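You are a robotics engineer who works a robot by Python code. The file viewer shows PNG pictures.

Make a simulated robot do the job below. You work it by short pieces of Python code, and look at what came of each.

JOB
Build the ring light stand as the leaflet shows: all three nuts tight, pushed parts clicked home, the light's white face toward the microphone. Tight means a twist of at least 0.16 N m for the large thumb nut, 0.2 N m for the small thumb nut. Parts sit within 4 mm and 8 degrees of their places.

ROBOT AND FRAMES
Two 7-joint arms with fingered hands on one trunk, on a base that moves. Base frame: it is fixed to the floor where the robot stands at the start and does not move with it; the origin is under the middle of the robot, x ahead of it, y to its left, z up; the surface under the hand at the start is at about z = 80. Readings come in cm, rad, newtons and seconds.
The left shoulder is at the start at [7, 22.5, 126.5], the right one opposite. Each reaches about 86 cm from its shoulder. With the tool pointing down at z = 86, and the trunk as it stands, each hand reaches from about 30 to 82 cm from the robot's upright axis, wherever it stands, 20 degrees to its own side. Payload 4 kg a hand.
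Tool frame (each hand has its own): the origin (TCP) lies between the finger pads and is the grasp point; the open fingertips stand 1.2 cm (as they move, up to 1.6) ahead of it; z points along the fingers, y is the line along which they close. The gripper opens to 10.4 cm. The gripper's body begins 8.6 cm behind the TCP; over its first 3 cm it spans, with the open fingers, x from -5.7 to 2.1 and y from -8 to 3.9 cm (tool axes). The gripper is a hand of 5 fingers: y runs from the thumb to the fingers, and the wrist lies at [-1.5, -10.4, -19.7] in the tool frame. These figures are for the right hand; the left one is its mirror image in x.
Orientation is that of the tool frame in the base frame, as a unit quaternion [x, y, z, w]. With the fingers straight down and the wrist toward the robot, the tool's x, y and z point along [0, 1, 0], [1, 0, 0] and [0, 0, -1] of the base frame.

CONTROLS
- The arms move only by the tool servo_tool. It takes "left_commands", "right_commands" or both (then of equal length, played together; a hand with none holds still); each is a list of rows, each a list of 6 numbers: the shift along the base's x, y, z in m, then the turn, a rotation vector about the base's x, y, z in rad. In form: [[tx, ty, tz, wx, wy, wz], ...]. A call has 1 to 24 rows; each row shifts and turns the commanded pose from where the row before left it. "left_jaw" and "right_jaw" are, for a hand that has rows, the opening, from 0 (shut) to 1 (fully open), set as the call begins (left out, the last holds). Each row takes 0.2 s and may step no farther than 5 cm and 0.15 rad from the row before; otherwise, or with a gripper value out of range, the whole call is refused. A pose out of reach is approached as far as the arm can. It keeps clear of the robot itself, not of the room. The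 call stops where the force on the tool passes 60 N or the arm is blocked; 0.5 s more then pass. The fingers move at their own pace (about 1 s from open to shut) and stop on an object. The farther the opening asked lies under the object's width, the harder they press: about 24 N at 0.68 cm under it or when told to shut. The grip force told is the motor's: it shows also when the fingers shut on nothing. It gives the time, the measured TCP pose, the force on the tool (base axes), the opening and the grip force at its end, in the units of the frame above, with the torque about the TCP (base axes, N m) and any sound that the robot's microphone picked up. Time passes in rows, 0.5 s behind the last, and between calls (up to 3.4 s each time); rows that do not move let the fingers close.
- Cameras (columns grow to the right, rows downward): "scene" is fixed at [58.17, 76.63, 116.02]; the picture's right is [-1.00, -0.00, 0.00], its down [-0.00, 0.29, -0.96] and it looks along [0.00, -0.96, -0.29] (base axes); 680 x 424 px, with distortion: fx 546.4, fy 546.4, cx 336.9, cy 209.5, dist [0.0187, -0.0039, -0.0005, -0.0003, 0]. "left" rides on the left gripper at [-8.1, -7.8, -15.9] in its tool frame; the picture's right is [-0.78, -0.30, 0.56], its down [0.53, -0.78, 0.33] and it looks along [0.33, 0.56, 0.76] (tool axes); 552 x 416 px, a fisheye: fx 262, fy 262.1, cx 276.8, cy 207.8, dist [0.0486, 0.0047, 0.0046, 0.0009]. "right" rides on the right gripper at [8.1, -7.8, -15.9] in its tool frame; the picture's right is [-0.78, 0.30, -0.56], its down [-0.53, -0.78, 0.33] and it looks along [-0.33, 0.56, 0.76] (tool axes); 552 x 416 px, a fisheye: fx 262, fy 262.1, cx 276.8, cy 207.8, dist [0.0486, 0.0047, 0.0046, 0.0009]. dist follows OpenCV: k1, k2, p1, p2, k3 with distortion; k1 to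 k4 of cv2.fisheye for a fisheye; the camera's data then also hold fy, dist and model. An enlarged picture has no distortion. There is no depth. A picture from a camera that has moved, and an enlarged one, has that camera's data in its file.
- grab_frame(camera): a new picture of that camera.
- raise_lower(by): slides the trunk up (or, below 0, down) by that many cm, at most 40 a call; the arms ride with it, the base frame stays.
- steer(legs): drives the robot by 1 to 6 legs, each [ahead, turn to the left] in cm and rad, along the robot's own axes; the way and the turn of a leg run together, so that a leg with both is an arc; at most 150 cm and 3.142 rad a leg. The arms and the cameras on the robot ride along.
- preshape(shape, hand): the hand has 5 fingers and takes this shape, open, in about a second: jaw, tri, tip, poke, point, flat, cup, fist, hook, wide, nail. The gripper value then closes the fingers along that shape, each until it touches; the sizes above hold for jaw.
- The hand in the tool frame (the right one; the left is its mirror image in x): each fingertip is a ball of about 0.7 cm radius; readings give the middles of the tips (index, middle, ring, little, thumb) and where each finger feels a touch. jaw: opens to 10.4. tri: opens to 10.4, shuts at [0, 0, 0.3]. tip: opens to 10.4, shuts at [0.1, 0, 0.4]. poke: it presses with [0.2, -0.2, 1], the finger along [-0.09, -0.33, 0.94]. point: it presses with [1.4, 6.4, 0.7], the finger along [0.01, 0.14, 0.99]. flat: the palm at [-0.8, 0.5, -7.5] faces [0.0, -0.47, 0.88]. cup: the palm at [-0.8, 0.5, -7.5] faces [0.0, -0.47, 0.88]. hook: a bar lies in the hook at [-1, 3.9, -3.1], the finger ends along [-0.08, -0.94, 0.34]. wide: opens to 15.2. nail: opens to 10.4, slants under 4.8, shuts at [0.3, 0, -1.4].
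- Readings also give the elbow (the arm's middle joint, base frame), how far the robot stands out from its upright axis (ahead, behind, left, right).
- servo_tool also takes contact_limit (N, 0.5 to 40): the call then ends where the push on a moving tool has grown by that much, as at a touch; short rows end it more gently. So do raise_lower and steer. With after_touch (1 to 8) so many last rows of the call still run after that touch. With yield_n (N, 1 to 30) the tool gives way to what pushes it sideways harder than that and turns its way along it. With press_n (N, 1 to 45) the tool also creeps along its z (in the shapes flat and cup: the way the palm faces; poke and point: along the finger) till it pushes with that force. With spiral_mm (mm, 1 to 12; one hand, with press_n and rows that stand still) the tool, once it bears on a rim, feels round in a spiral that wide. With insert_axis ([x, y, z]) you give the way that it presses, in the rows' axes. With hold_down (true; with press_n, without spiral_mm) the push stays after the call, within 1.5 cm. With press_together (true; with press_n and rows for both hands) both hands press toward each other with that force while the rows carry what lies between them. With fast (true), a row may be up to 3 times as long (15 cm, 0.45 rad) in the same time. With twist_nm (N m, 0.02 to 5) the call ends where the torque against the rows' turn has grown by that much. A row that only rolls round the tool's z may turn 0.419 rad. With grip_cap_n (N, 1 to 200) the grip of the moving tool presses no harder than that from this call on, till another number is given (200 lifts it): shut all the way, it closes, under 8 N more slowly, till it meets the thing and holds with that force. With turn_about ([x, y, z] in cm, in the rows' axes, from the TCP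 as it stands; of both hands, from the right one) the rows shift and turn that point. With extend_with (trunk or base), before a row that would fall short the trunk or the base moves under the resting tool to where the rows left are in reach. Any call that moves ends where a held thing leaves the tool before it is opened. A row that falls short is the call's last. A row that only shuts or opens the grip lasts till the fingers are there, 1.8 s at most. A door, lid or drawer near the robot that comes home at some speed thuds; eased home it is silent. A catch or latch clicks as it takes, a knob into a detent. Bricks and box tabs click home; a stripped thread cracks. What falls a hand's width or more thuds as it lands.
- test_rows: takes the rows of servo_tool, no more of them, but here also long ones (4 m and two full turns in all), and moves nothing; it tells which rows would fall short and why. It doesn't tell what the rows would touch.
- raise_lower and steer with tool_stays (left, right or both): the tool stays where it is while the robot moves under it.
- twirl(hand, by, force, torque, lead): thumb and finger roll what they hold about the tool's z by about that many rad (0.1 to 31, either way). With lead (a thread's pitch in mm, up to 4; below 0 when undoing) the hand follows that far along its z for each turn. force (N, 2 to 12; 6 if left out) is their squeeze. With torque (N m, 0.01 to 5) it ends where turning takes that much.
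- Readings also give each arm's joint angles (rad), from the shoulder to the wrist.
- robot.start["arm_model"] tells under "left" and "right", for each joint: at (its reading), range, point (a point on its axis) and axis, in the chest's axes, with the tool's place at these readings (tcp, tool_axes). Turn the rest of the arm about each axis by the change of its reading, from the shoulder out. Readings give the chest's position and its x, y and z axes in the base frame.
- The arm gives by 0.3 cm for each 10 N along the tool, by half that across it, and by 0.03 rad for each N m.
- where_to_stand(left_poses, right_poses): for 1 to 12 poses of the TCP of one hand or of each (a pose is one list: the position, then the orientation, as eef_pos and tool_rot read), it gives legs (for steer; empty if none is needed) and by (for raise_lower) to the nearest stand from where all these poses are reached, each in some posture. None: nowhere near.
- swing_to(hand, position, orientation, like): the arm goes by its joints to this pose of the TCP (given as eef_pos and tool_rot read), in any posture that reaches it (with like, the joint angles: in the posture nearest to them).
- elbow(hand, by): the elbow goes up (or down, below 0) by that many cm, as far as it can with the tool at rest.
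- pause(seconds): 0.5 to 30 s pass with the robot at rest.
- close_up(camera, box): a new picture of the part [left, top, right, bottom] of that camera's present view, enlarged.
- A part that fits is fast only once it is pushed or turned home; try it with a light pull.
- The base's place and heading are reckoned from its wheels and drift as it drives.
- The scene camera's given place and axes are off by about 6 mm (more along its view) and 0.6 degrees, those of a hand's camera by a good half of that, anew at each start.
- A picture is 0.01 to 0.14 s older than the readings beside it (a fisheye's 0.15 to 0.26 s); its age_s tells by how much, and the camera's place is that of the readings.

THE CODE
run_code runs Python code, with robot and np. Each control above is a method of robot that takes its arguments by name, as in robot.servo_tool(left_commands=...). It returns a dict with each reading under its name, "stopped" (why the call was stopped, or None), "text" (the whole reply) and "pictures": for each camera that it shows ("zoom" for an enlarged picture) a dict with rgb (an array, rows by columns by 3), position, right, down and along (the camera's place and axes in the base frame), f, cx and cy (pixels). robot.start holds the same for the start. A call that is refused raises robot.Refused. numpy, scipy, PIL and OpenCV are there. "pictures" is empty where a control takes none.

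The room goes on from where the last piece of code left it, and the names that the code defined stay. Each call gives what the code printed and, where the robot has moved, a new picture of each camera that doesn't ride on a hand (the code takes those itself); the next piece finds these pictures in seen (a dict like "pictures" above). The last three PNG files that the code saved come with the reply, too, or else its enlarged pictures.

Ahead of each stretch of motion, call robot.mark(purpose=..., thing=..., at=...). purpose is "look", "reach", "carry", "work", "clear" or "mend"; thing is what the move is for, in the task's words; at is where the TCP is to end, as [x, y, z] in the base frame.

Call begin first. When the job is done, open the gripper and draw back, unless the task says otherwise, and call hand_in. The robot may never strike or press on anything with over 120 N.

Request:
begin()

```text
The code runs in /workdir/runs/start0.
t: 0.0
left_eef_pos: [51.29, 27.94, 113.3]
left_tool_rot: [0.707, 0.708, 0.0, 0.001]
left_wrist_force: [-0.1, -0.1, -0.4]
left_moment: [0.0, 0.01, -0.02]
left_gripper_width: 10.4
left_grasp_force: 0.1
left_shape: jaw
left_fingertips: [[-0.56, 5.73, 0.2], [1.11, 5.91, 0.4], [2.76, 5.93, -0.07], [4.31, 5.66, -1.88], [-0.02, -5.9, 0.13]]
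left_joint angles: [0.756, 0.648, -0.188, 2.103, 0.728, -1.983, 0.494]
left_elbow: [26.6, 42.41, 108.51]
right_eef_pos: [48.88, -13.98, 104.04]
right_tool_rot: [0.707, 0.707, 0.0, 0.0]
right_wrist_force: [-0.8, 0.4, -0.3]
right_moment: [-0.03, 0.01, 0.01]
right_gripper_width: 10.36
right_grasp_force: 0.1
right_shape: jaw
right_fingertips: [[0.6, 5.75, 0.34], [-1.2, 5.91, 0.34], [-2.77, 5.94, -0.04], [-4.29, 5.68, -1.85], [0.05, -5.92, 0.15]]
right_joint angles: [0.503, 0.182, -0.363, 2.213, 0.129, -2.011, 0.443]
right_elbow: [24.34, -27.81, 98.9]
trunk travel left (down, up): [-76.0, 18.0]
robot x, y, heading: [-0.28, 0.08, 0.001]
stands out: [59.0, 27.0, 49.9, 34.2]
chest position: [0.03, 0.04, 126.57]
chest axes: [[1.0, 0.0, -0.0002], [0.0, 1.0, -0.0001], [0.0002, 0.0001, 1.0]]
at 0 s; pictures: scene
```

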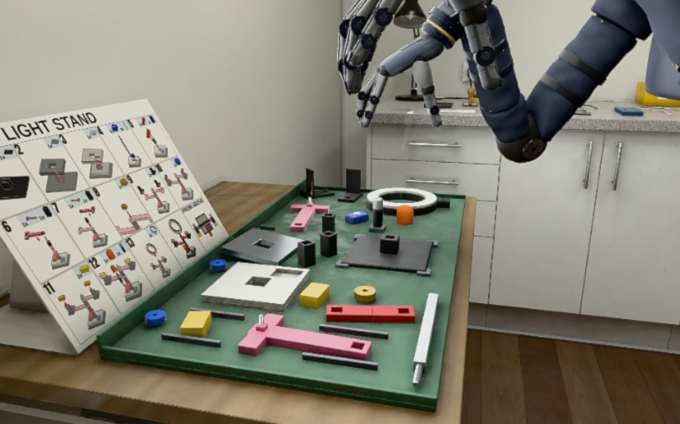

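```python
from PIL import Image
import cv2, json
print(robot.start.keys())
print(robot.start['arm_model'])
def save(p,name):
    Image.fromarray(p['rgb']).save(name)
for c in ['left','right']:
    r=robot.grab_frame(camera=c)
    p=r['pictures'][c]
    print({k:v for k,v in p.items() if k!='rgb'})
    save(p,c+'.png')
r=robot.close_up(camera='scene',box=[0,90,240,360])
save(r['pictures']['zoom'],'z.png')
print({k:v for k,v in r['pictures']['zoom'].items() if k!='rgb'},r['pictures']['zoom']['rgb'].shape)
```

```text
dict_keys(['stopped', 'text', 't', 'left_eef_pos', 'left_tool_rot', 'left_wrist_force', 'left_moment', 'left_gripper_width', 'left_grasp_force', 'left_shape', 'left_fingertips', 'left_joint angles', 'left_elbow', 'right_eef_pos', 'right_tool_rot', 'right_wrist_force', 'right_moment', 'right_gripper_width', 'right_grasp_force', 'right_shape', 'right_fingertips', 'right_joint angles', 'right_elbow', 'trunk travel left (down, up)', 'robot x, y, heading', 'stands out', 'chest position', 'chest axes', 'pictures', 'arm_model'])
{'left': {'at': [0.75573, 0.64752, -0.1878, 2.10399, 0.72763, -1.98217, 0.49445], 'range': [[-1.15192, 2.96706], [-0.40143, 2.56563], [-2.56563, 2.56563], [0.03491, 2.51327], [-2.86234, 2.86234], [-2.00713, 2.00713], [-3.00197, 3.00197]], 'point': [[6.98, 15.49, 0.01], [6.98, 22.49, 0.01], [12.39, 28.46, -5.73], [26.62, 42.1, -17.95], [32.37, 38.67, -10.37], [40.89, 29.51, 6.6], [44.2, 29.51, 2.2]], 'axis': [[0.0, -1.0, -0.0001], [0.7276, -0.0001, 0.686], [-0.5471, -0.6033, 0.5802], [0.2708, -0.7835, -0.5593], [-0.404, 0.4349, -0.8048], [-0.3789, -0.8803, -0.2855], [-0.6016, -0.0001, 0.7988]], 'slides': [False, False, False, False, False, False, False], 'tcp': [51.33, 28.01, -13.13], 'tool_axes': [[-0.0002, 1.0, 0.0], [1.0, 0.0002, -0.0002],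 [-0.0002, 0.0, -1.0]]}, 'right': {'at': [0.50231, 0.18239, -0.36373, 2.21325, 0.1295, -2.00992, 0.44384], 'range': [[-1.15192, 2.96706], [-0.40143, 2.56563], [-2.56563, 2.56563], [0.03491, 2.51327], [-2.86234, 2.86234], [-2.00713, 2.00713], [-3.00197, 3.00197]], 'point': [[6.98, -15.51, 0.01], [6.98, -22.51, 0.01], [11.67, -24.31, -8.53], [24.31, -27.79, -27.65], [30.02, -23.81, -20.31], [38.39, -15.62, -2.78], [41.7, -15.62, -7.17]], 'axis': [[0.0, -1.0, -0.0001], [-0.8764, 0.0, -0.4816], [0.4736, -0.1813, -0.8619], [0.2301, -0.9191, 0.3198], [0.3969, 0.3886, 0.8315], [0.3429, -0.9031, 0.2585], [0.6019, 0.0, -0.7986]], 'slides': [False, False, False, False, False, False, False], 'tcp': [48.84, -14.12, -22.5], 'tool_axes': [[0.0001, 1.0, 0.0], [1.0, -0.0001, 0.0001], [0.0001, 0.0, -1.0]]}}
{'position': array([ 43.62,  19.93, 129.26]), 'right': array([-0.2958, -0.7764, -0.5566]), 'down': array([-0.7765,  0.5348, -0.3332]), 'along': array([ 0.5563,  0.3336, -0.7611]), 'f': 262.0, 'cx': 276.8, 'cy': 207.8, 'fy': 262.1, 'dist': array([0.0486, 0.0047, 0.0046, 0.0009]), 'model': 'fisheye', 'age_s': 0.182}
{'position': array([ 41.2 ,  -6.14, 119.79]), 'right': array([ 0.2948, -0.7753,  0.5586]), 'down': array([-0.7767, -0.5349, -0.3326]), 'along': array([ 0.5567, -0.3358, -0.7598]), 'f': 262.0, 'cx': 276.8, 'cy': 207.8, 'fy': 262.1, 'dist': array([0.0486, 0.0047, 0.0046, 0.0009]), 'model': 'fisheye', 'age_s': 0.225}
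{'position': array([ 58.17,  76.63, 116.02]), 'right': array([-1.    , -0.0018,  0.    ]), 'down': array([-5.000e-04,  2.879e-01, -9.577e-01]), 'along': array([ 0.0018, -0.9577, -0.2879]), 'f': 858.3, 'cx': 545.6, 'cy': 187.3, 'age_s': 0.039} (423, 680, 3)
at 0 s; pictures: left.png, right.png, z.png
```

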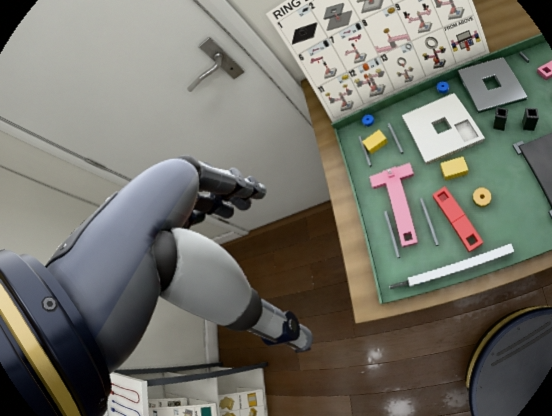

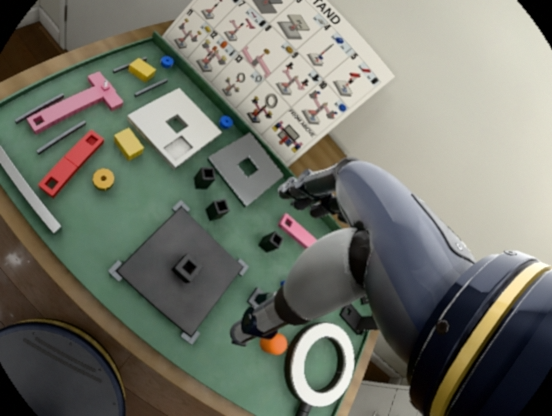

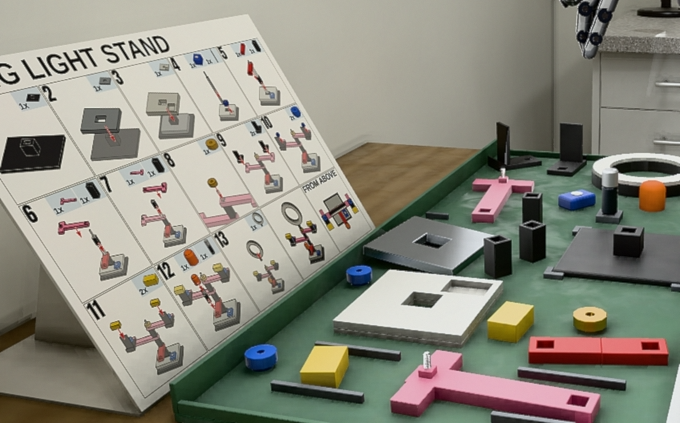

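```python
def cu(cam,box,name=None):
    r=robot.close_up(camera=cam,box=[int(b) for b in box])
    p=r['pictures']['zoom']
    if name: save(p,name)
    return p
pz=cu('right',[160,0,400,180],'a.png')
print({k:v for k,v in pz.items() if k!='rgb'},pz['rgb'].shape)
pz2=cu('left',[265,0,495,130],'b.png')
print({k:v for k,v in pz2.items() if k!='rgb'},pz2['rgb'].shape)
pz3=cu('scene',[0,130,113,200],'c.png')
```

```text
{'position': array([ 41.2 ,  -6.14, 119.79]), 'right': array([ 0.2948, -0.7753,  0.5586]), 'down': array([-0.7767, -0.5349, -0.3326]), 'along': array([ 0.5567, -0.3358, -0.7598]), 'f': 457.9, 'cx': 267.3, 'cy': 540.1, 'age_s': 0.225} (552, 552, 3)
{'position': array([ 43.62,  19.93, 129.26]), 'right': array([-0.2958, -0.7764, -0.5566]), 'down': array([-0.7765,  0.5348, -0.3332]), 'along': array([ 0.5563,  0.3336, -0.7611]), 'f': 397.2, 'cx': 21.7, 'cy': 588.7, 'age_s': 0.182} (552, 552, 3)
at 0 s; pictures: a.png, b.png, c.png
```

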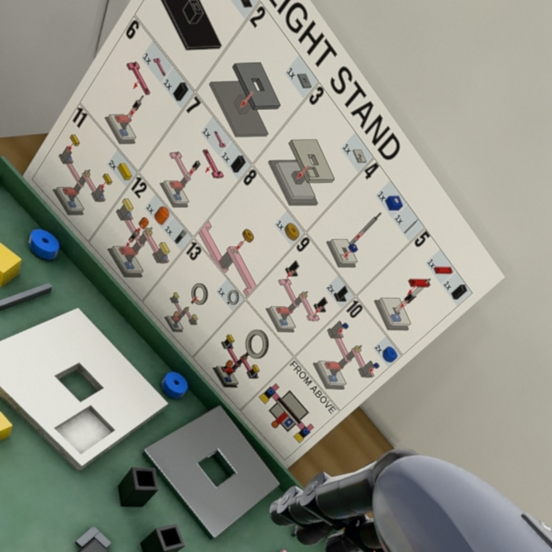

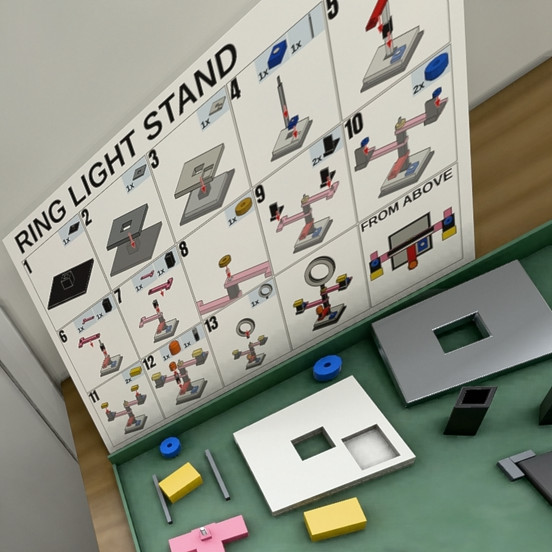

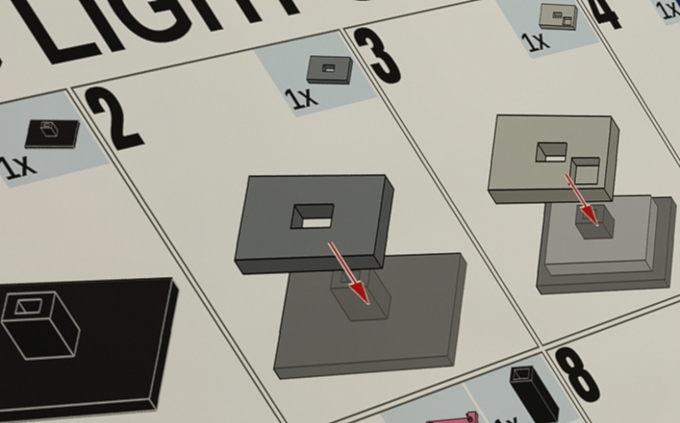

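```python
lib='''
import numpy as np, cv2
from PIL import Image, ImageDraw
from scipy.spatial.transform import Rotation as Rot
def camR(p): return np.array([p['right'],p['down'],p['along']],float)
def project(p,X):
    X=np.asarray(X,float); sh=X.shape[:-1]; X=X.reshape(-1,3)
    c=(X-np.array(p['position']))@camR(p).T
    fx=p['f']; fy=p.get('fy',fx)
    if p.get('model')=='fisheye':
        r=np.hypot(c[:,0],c[:,1]); th=np.arctan2(r,c[:,2]); k=p['dist']
        td=th*(1+k[0]*th**2+k[1]*th**4+k[2]*th**6+k[3]*th**8)
        s=td/np.maximum(r,1e-9); x=c[:,0]*s; y=c[:,1]*s
    else:
        z=np.where(c[:,2]>1e-6,c[:,2],1e-6)
        x=c[:,0]/z; y=c[:,1]/z
        if 'dist' in p and p['dist'] is not None:
            k=p['dist']; r2=x*x+y*y; rad=1+k[0]*r2+k[1]*r2**2+k[4]*r2**3
            x,y=x*rad+2*k[2]*x*y+k[3]*(r2+2*x*x), y*rad+k[2]*(r2+2*y*y)+2*k[3]*x*y
    return np.stack([fx*x+p['cx'],fy*y+p['cy']],-1).reshape(sh+(2,))
def ray(p,uv):
    uv=np.asarray(uv,float).reshape(-1,2)
    fx=p['f']; fy=p.get('fy',fx)
    x=(uv[:,0]-p['cx'])/fx; y=(uv[:,1]-p['cy'])/fy
    if p.get('model')=='fisheye':
        td=np.hypot(x,y); th=td.copy(); k=p['dist']
        for i in range(20):
            th=td/(1+k[0]*th**2+k[1]*th**4+k[2]*th**6+k[3]*th**8)
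        s=np.sin(th)/np.maximum(td,1e-9); c=np.stack([x*s,y*s,np.cos(th)],-1)
    else:
        if 'dist' in p and p['dist'] is not None:
            k=p['dist']; x0,y0=x.copy(),y.copy()
            for i in range(10):
                r2=x*x+y*y; rad=1+k[0]*r2+k[1]*r2**2+k[4]*r2**3
                x=(x0-(2*k[2]*x*y+k[3]*(r2+2*x*x)))/rad; y=(y0-(k[2]*(r2+2*y*y)+2*k[3]*x*y))/rad
        c=np.stack([x,y,np.ones_like(x)],-1)
    d=c@camR(p); d/=np.linalg.norm(d,axis=1,keepdims=True)
    return d if len(d)>1 else d[0]
def onz(p,uv,z):
    d=ray(p,uv); o=np.array(p['position'],float)
    return o+d*((z-o[2])/d[...,2])[...,None]
def tri(obs):
    A=np.zeros((3,3)); b=np.zeros(3); L=[]
    for p,uv in obs:
        d=ray(p,uv); o=np.array(p['position'],float); M=np.eye(3)-np.outer(d,d); A+=M; b+=M@o; L.append((M,o))
    X=np.linalg.solve(A,b)
    return X,[round(float(np.linalg.norm(M@(X-o))),3) for M,o in L]
def rectify(ps,O,U,V,w,h,res):
    us,vs=np.meshgrid((np.arange(int(w*res))+.5)/res,(np.arange(int(h*res))+.5)/res)
    X=np.array(O)+us[...,None]*np.array(U)+vs[...,None]*np.array(V)
    out=np.zeros(us.shape+(3,),np.uint8); best=np.zeros(us.shape)
    for p in ps:
        uv=project(p,X).astype(np.float32); H,W=p['rgb'].shape[:2]
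        m=np.minimum(np.minimum(uv[...,0],W-1-uv[...,0]),np.minimum(uv[...,1],H-1-uv[...,1]))
        im=cv2.remap(p['rgb'],uv[...,0],uv[...,1],cv2.INTER_CUBIC)
        k=m>best; out[k]=im[k]; best[k]=m[k]
    return out
def sv(a,name): Image.fromarray(np.ascontiguousarray(a)).save(name)
'''
open('/workdir/lib.py','w').write(lib); exec(lib)
P0={c:robot.grab_frame(camera=c)['pictures'][c] for c in ['scene','left','right']}
# leaflet corners
print(tri([(pz,(505,278)),(r['pictures']['zoom'],(248,15))]))
print(tri([(pz,(289,470)),(r['pictures']['zoom'],(374,229)),(pz2,(475,260))]))
print(tri([(pz,(21,175)),(r['pictures']['zoom'],(141,412))]))
print(tri([(pz2,(2,240)),(P0['right'],(0,0))]))
```

```text
(array([ 93.41535548, -25.71426698, 106.75133777]), [0.387, 0.387])
(array([ 79.83394447, -22.39825802,  81.33714848]), [0.171, 0.646, 0.494])
(array([89.80394794, 18.40143998, 80.98095783]), [0.657, 0.657])
(array([ 54.01590679,  15.16231492, 116.28603242]), [9.542, 9.542])
at 0 s; pictures: none, as the robot has not moved
```

```python
TR=np.array([93.4,-25.7,106.75]);BR=np.array([79.8,-22.4,81.3]);BL=np.array([89.8,18.4,81.0])
U=(BR-BL);Wd=np.linalg.norm(U);U/=Wd;V=BR-TR;Ht=np.linalg.norm(V);V/=Ht;TL=BL+TR-BR
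print(Wd,Ht,U@V)
def tile(cam,X,zoom=6):
    p=P0[cam] ; uv=project(p,X); H,W=p['rgb'].shape[:2]
    w=W/zoom/2;h=H/zoom/2
    if cam!='scene': h=w
    u=np.clip(uv[0],w,W-w); v=np.clip(uv[1],h,H-h)
    return cu(cam,[u-w,v-h,u+w,v+h])
T={}
for cam in ['scene','right','left']:
    T[cam]=[]
    for j in range(3):
        for i in range(5):
            X=TL+U*Wd*(i+.5)/5+V*(4+(Ht-4)*(j+.5)/3)
            T[cam].append(tile(cam,X,6 if cam=='scene' else 8))
    sv(rectify(T[cam],TL-U-V,U,V,Wd+2,Ht+2,35),cam+'_leaf.png')
```

```text
42.00868957727675 29.04397527887669 -0.005143023839248761
at 0 s; pictures: scene_leaf.png, right_leaf.png, left_leaf.png
```

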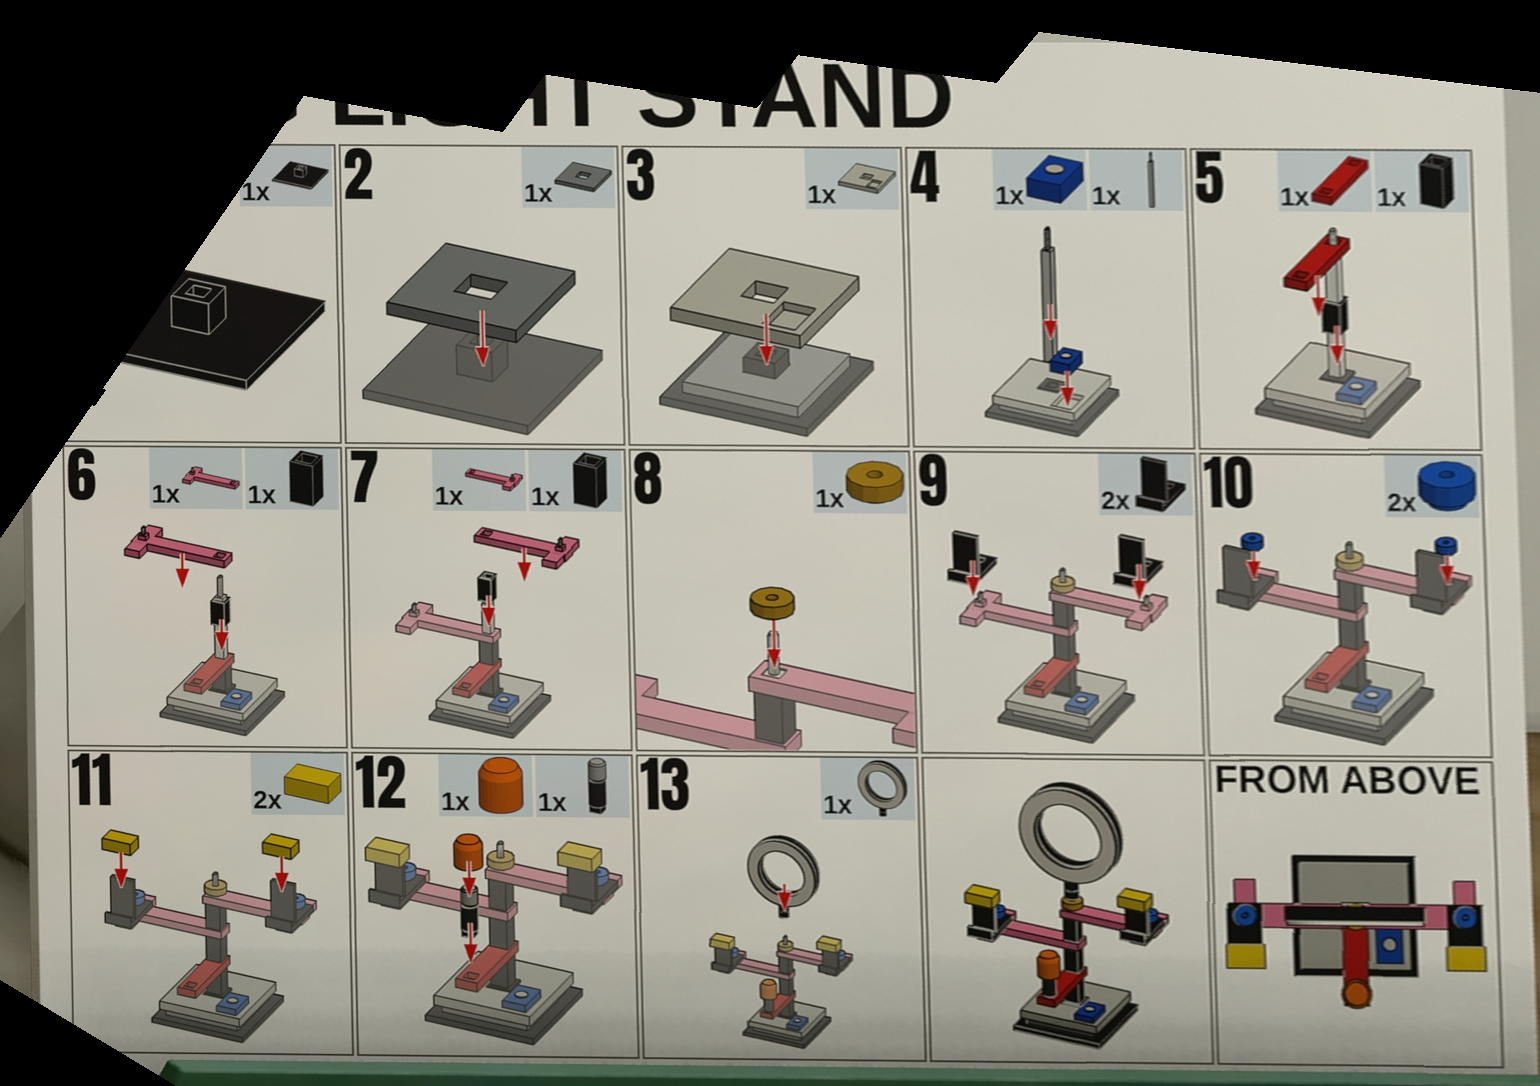

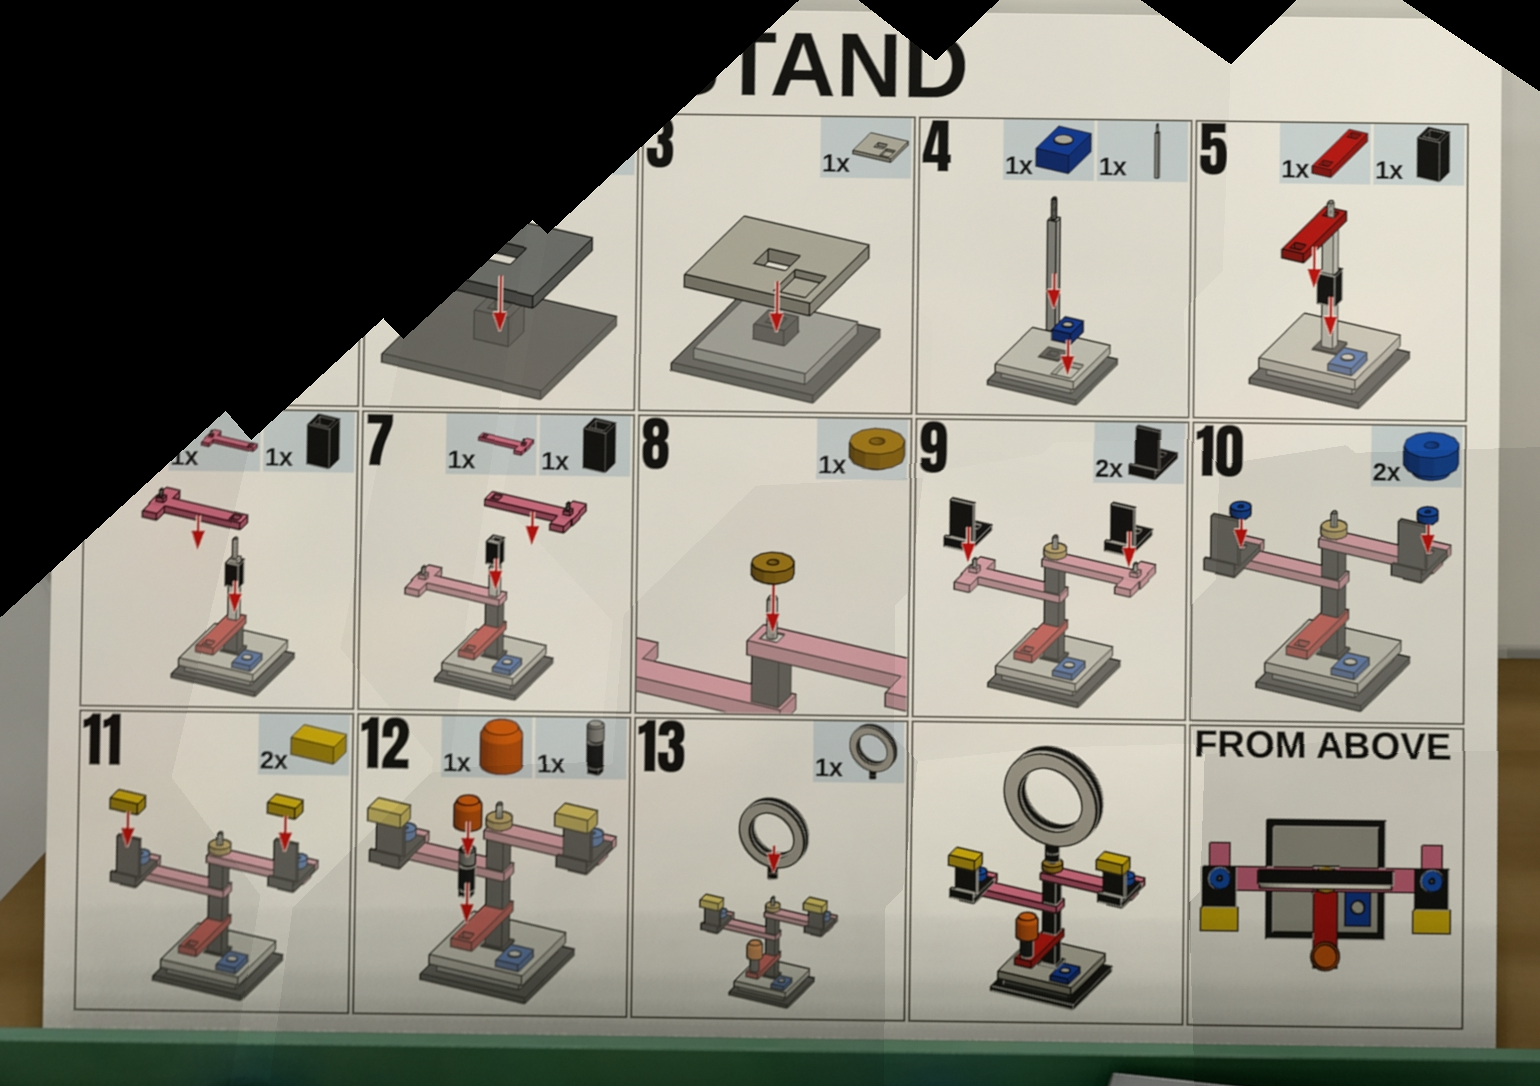

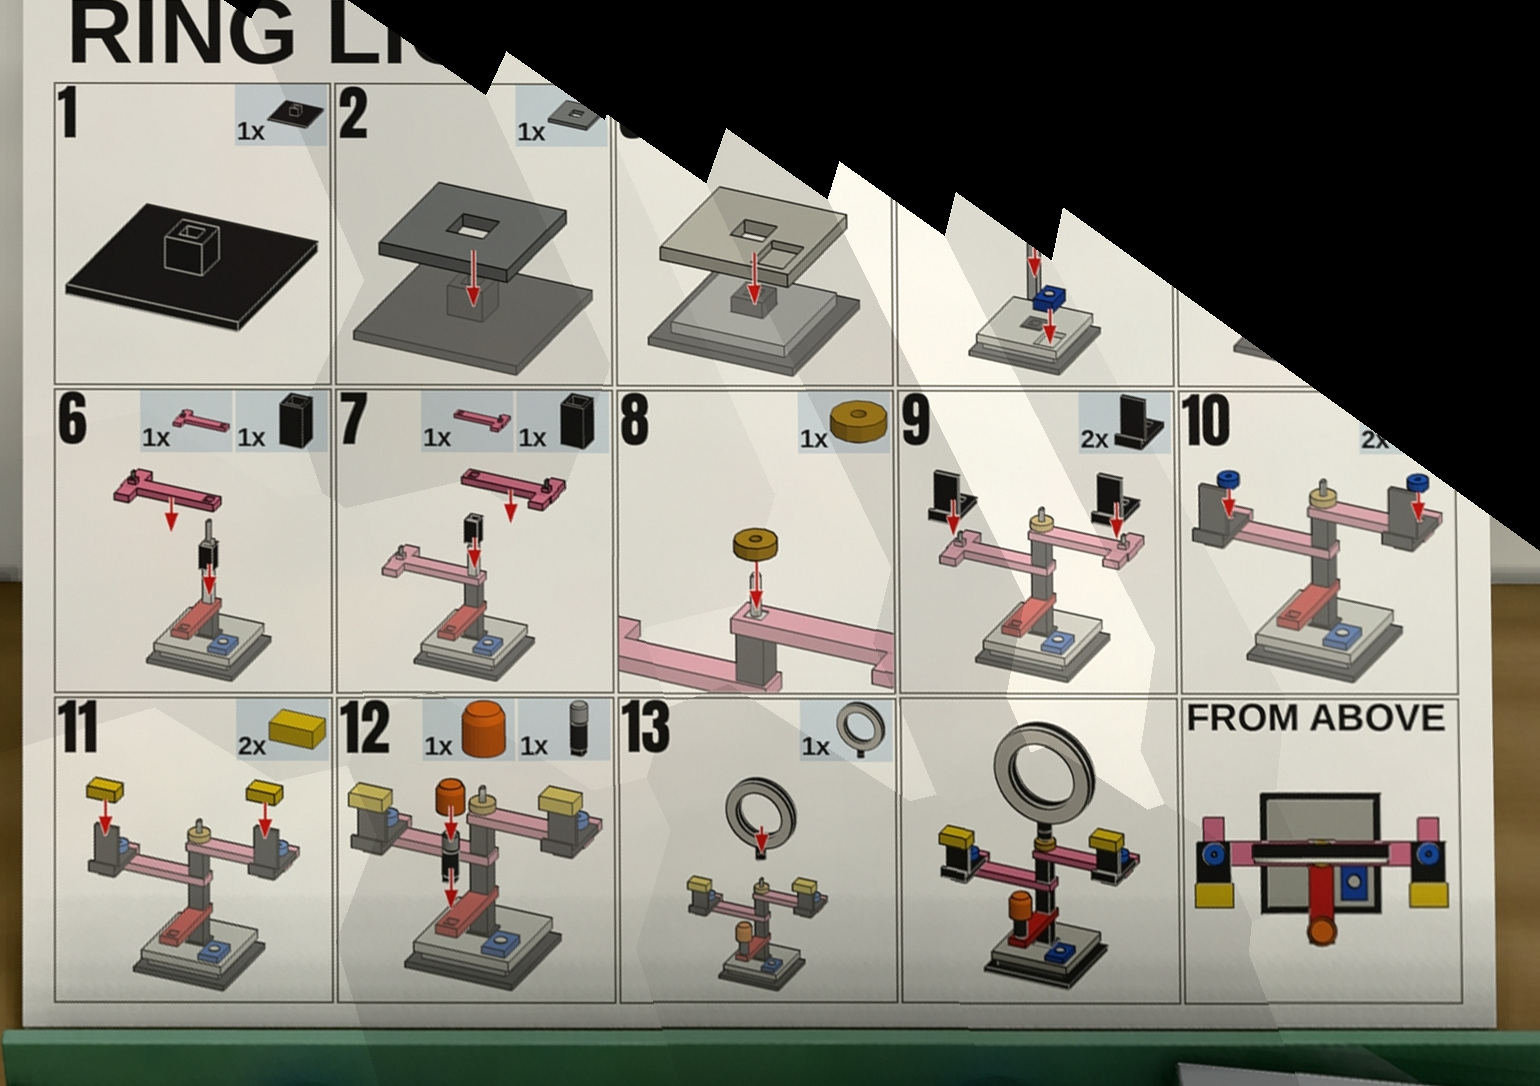

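```python
O=TL-U-V
sv(rectify(T['scene'],O+U*25.5+V*4,U,V,17,18,85),'a.png')
sv(rectify(T['scene'],O+U*25.5+V*21,U,V,18,10,90),'b.png')
sv(rectify(T['scene'],O+U*1.5+V*12.5,U,V,25,18,65),'c.png')
```

```text
at 0 s; pictures: a.png, b.png, c.png
```

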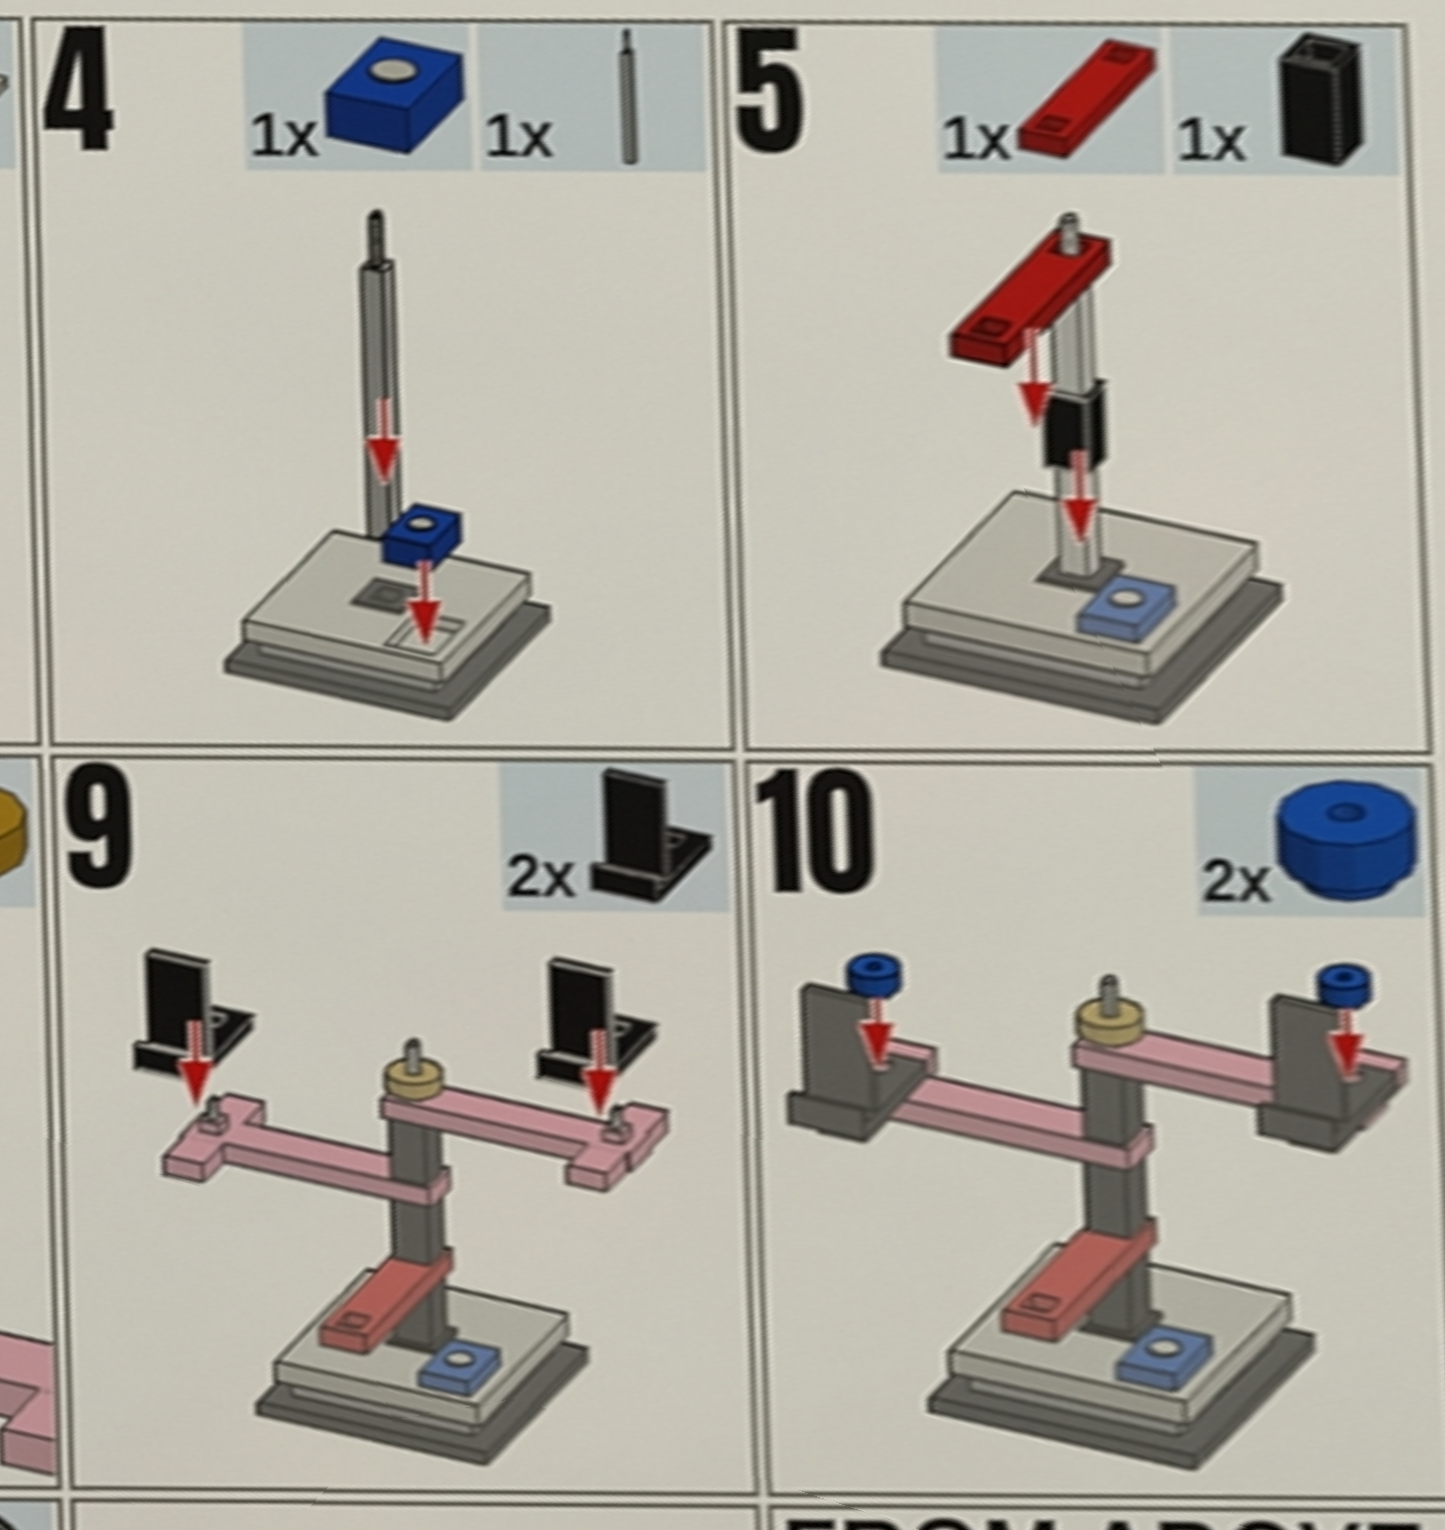

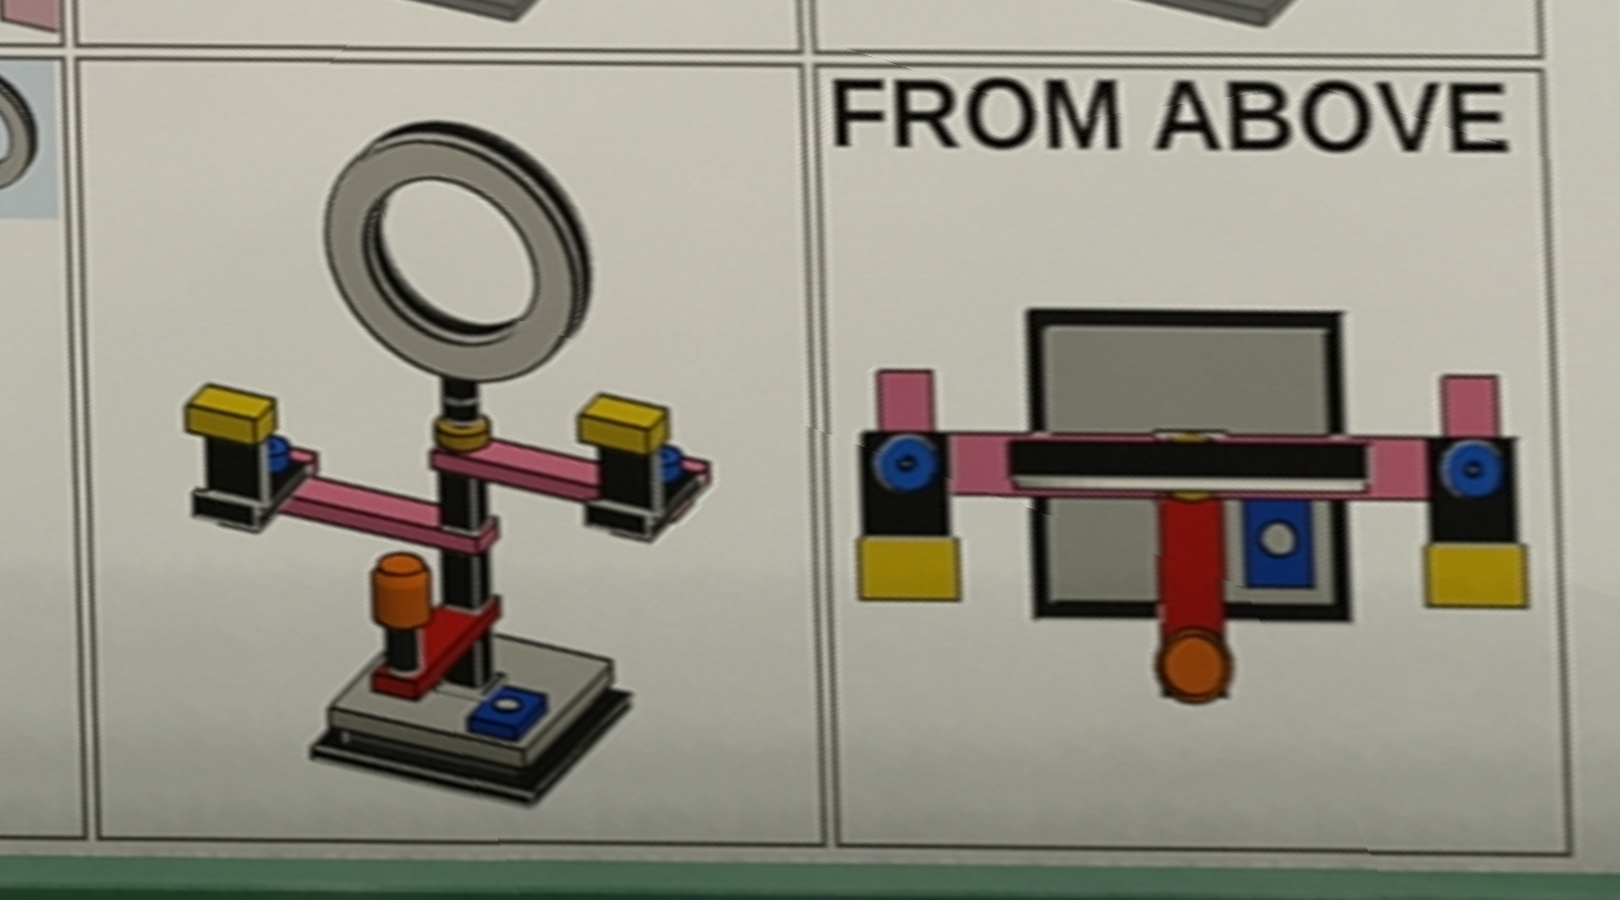

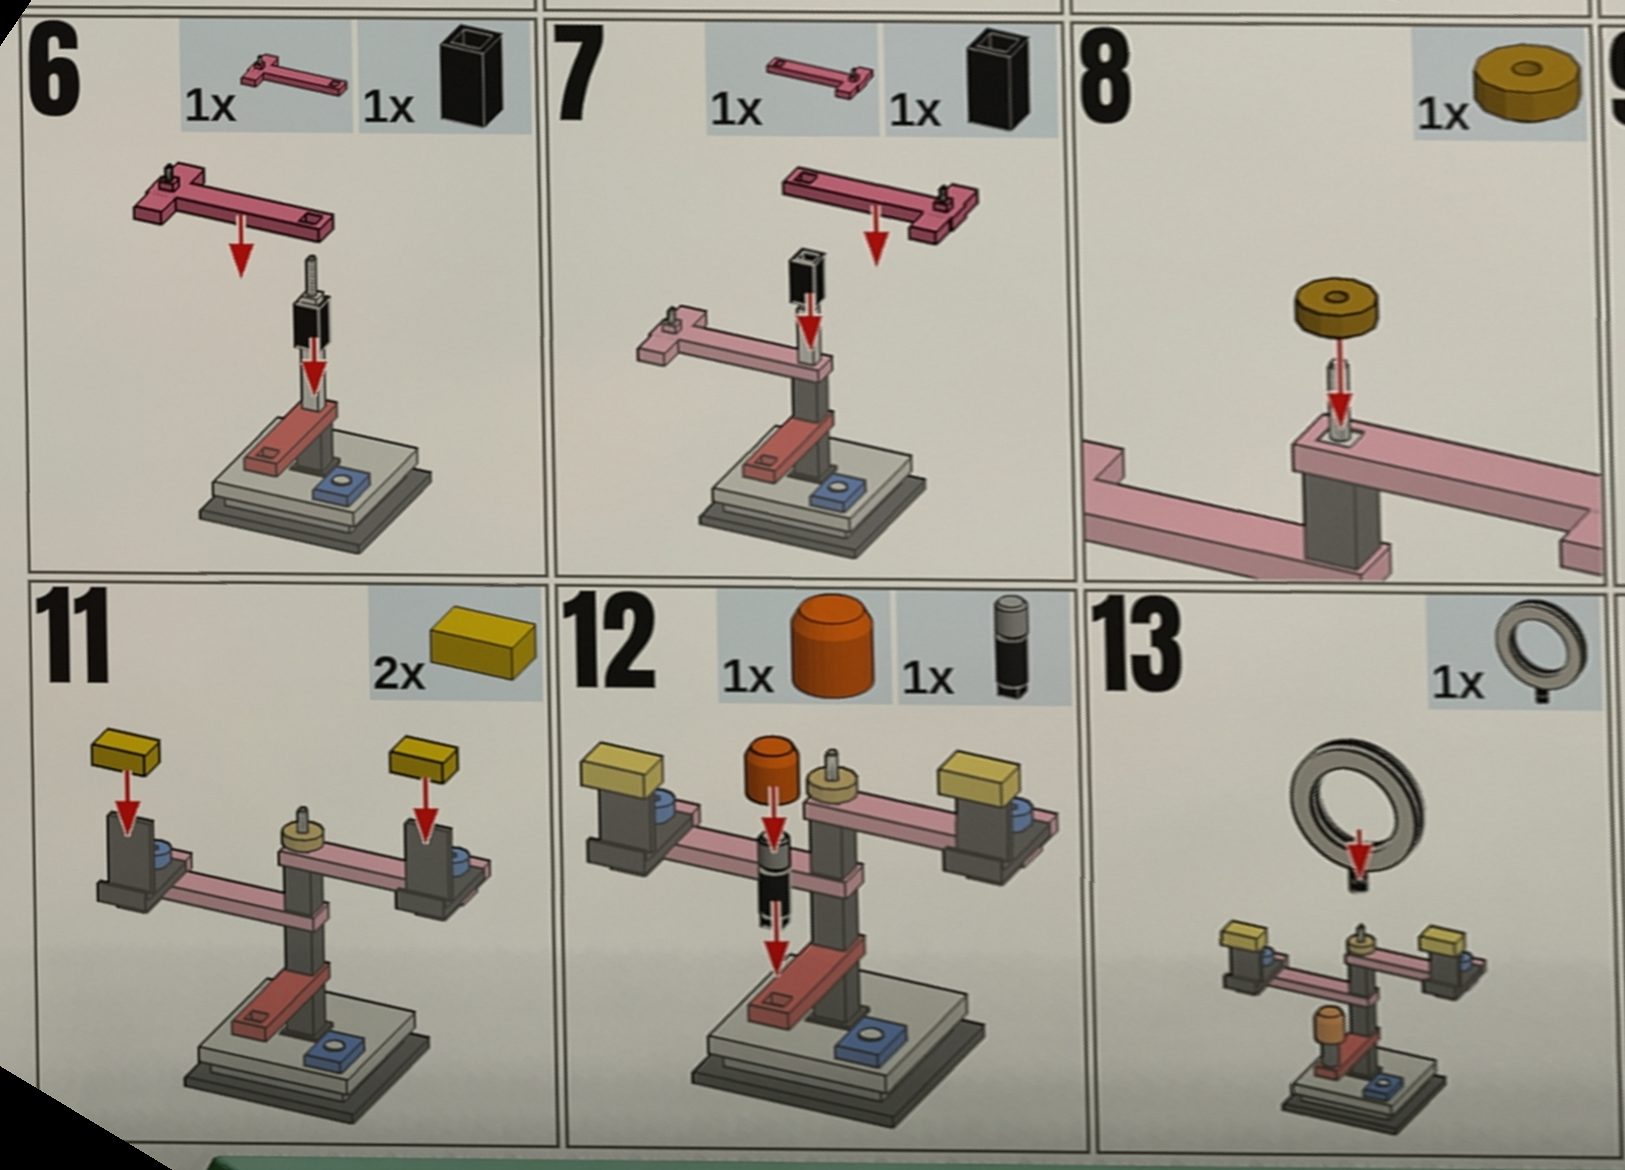

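```python
S={}
for cam in ['scene','right','left']:
    S[cam]=[]
    H,W=P0[cam]['rgb'].shape[:2]
    if cam=='scene':
        for v in range(160,424-50,55):
            for u in range(90,480,95):
                S[cam].append(cu(cam,[u,v,u+113,min(v+70,424)]))
    else:
        got=[]
        for x in np.arange(36,90,8):
            for y in np.arange(-52,40,8):
                uv=project(P0[cam],[x,y,80])
                if 10<uv[0]<W-10 and 10<uv[1]<H-10 and all(np.abs(uv-g).max()>36 for g in got):
                    got.append(uv); S[cam].append(tile(cam,np.array([x,y,80]),6))
    print(cam,len(S[cam]))
for cam in ['right','left']:
    sv(rectify(S[cam],[92,42,80],[0,-1,0],[-1,0,0],100,62,16),cam+'_top.png')
```

```text
scene 20
right 42
left 30
at 0 s; pictures: right_top.png, left_top.png
```

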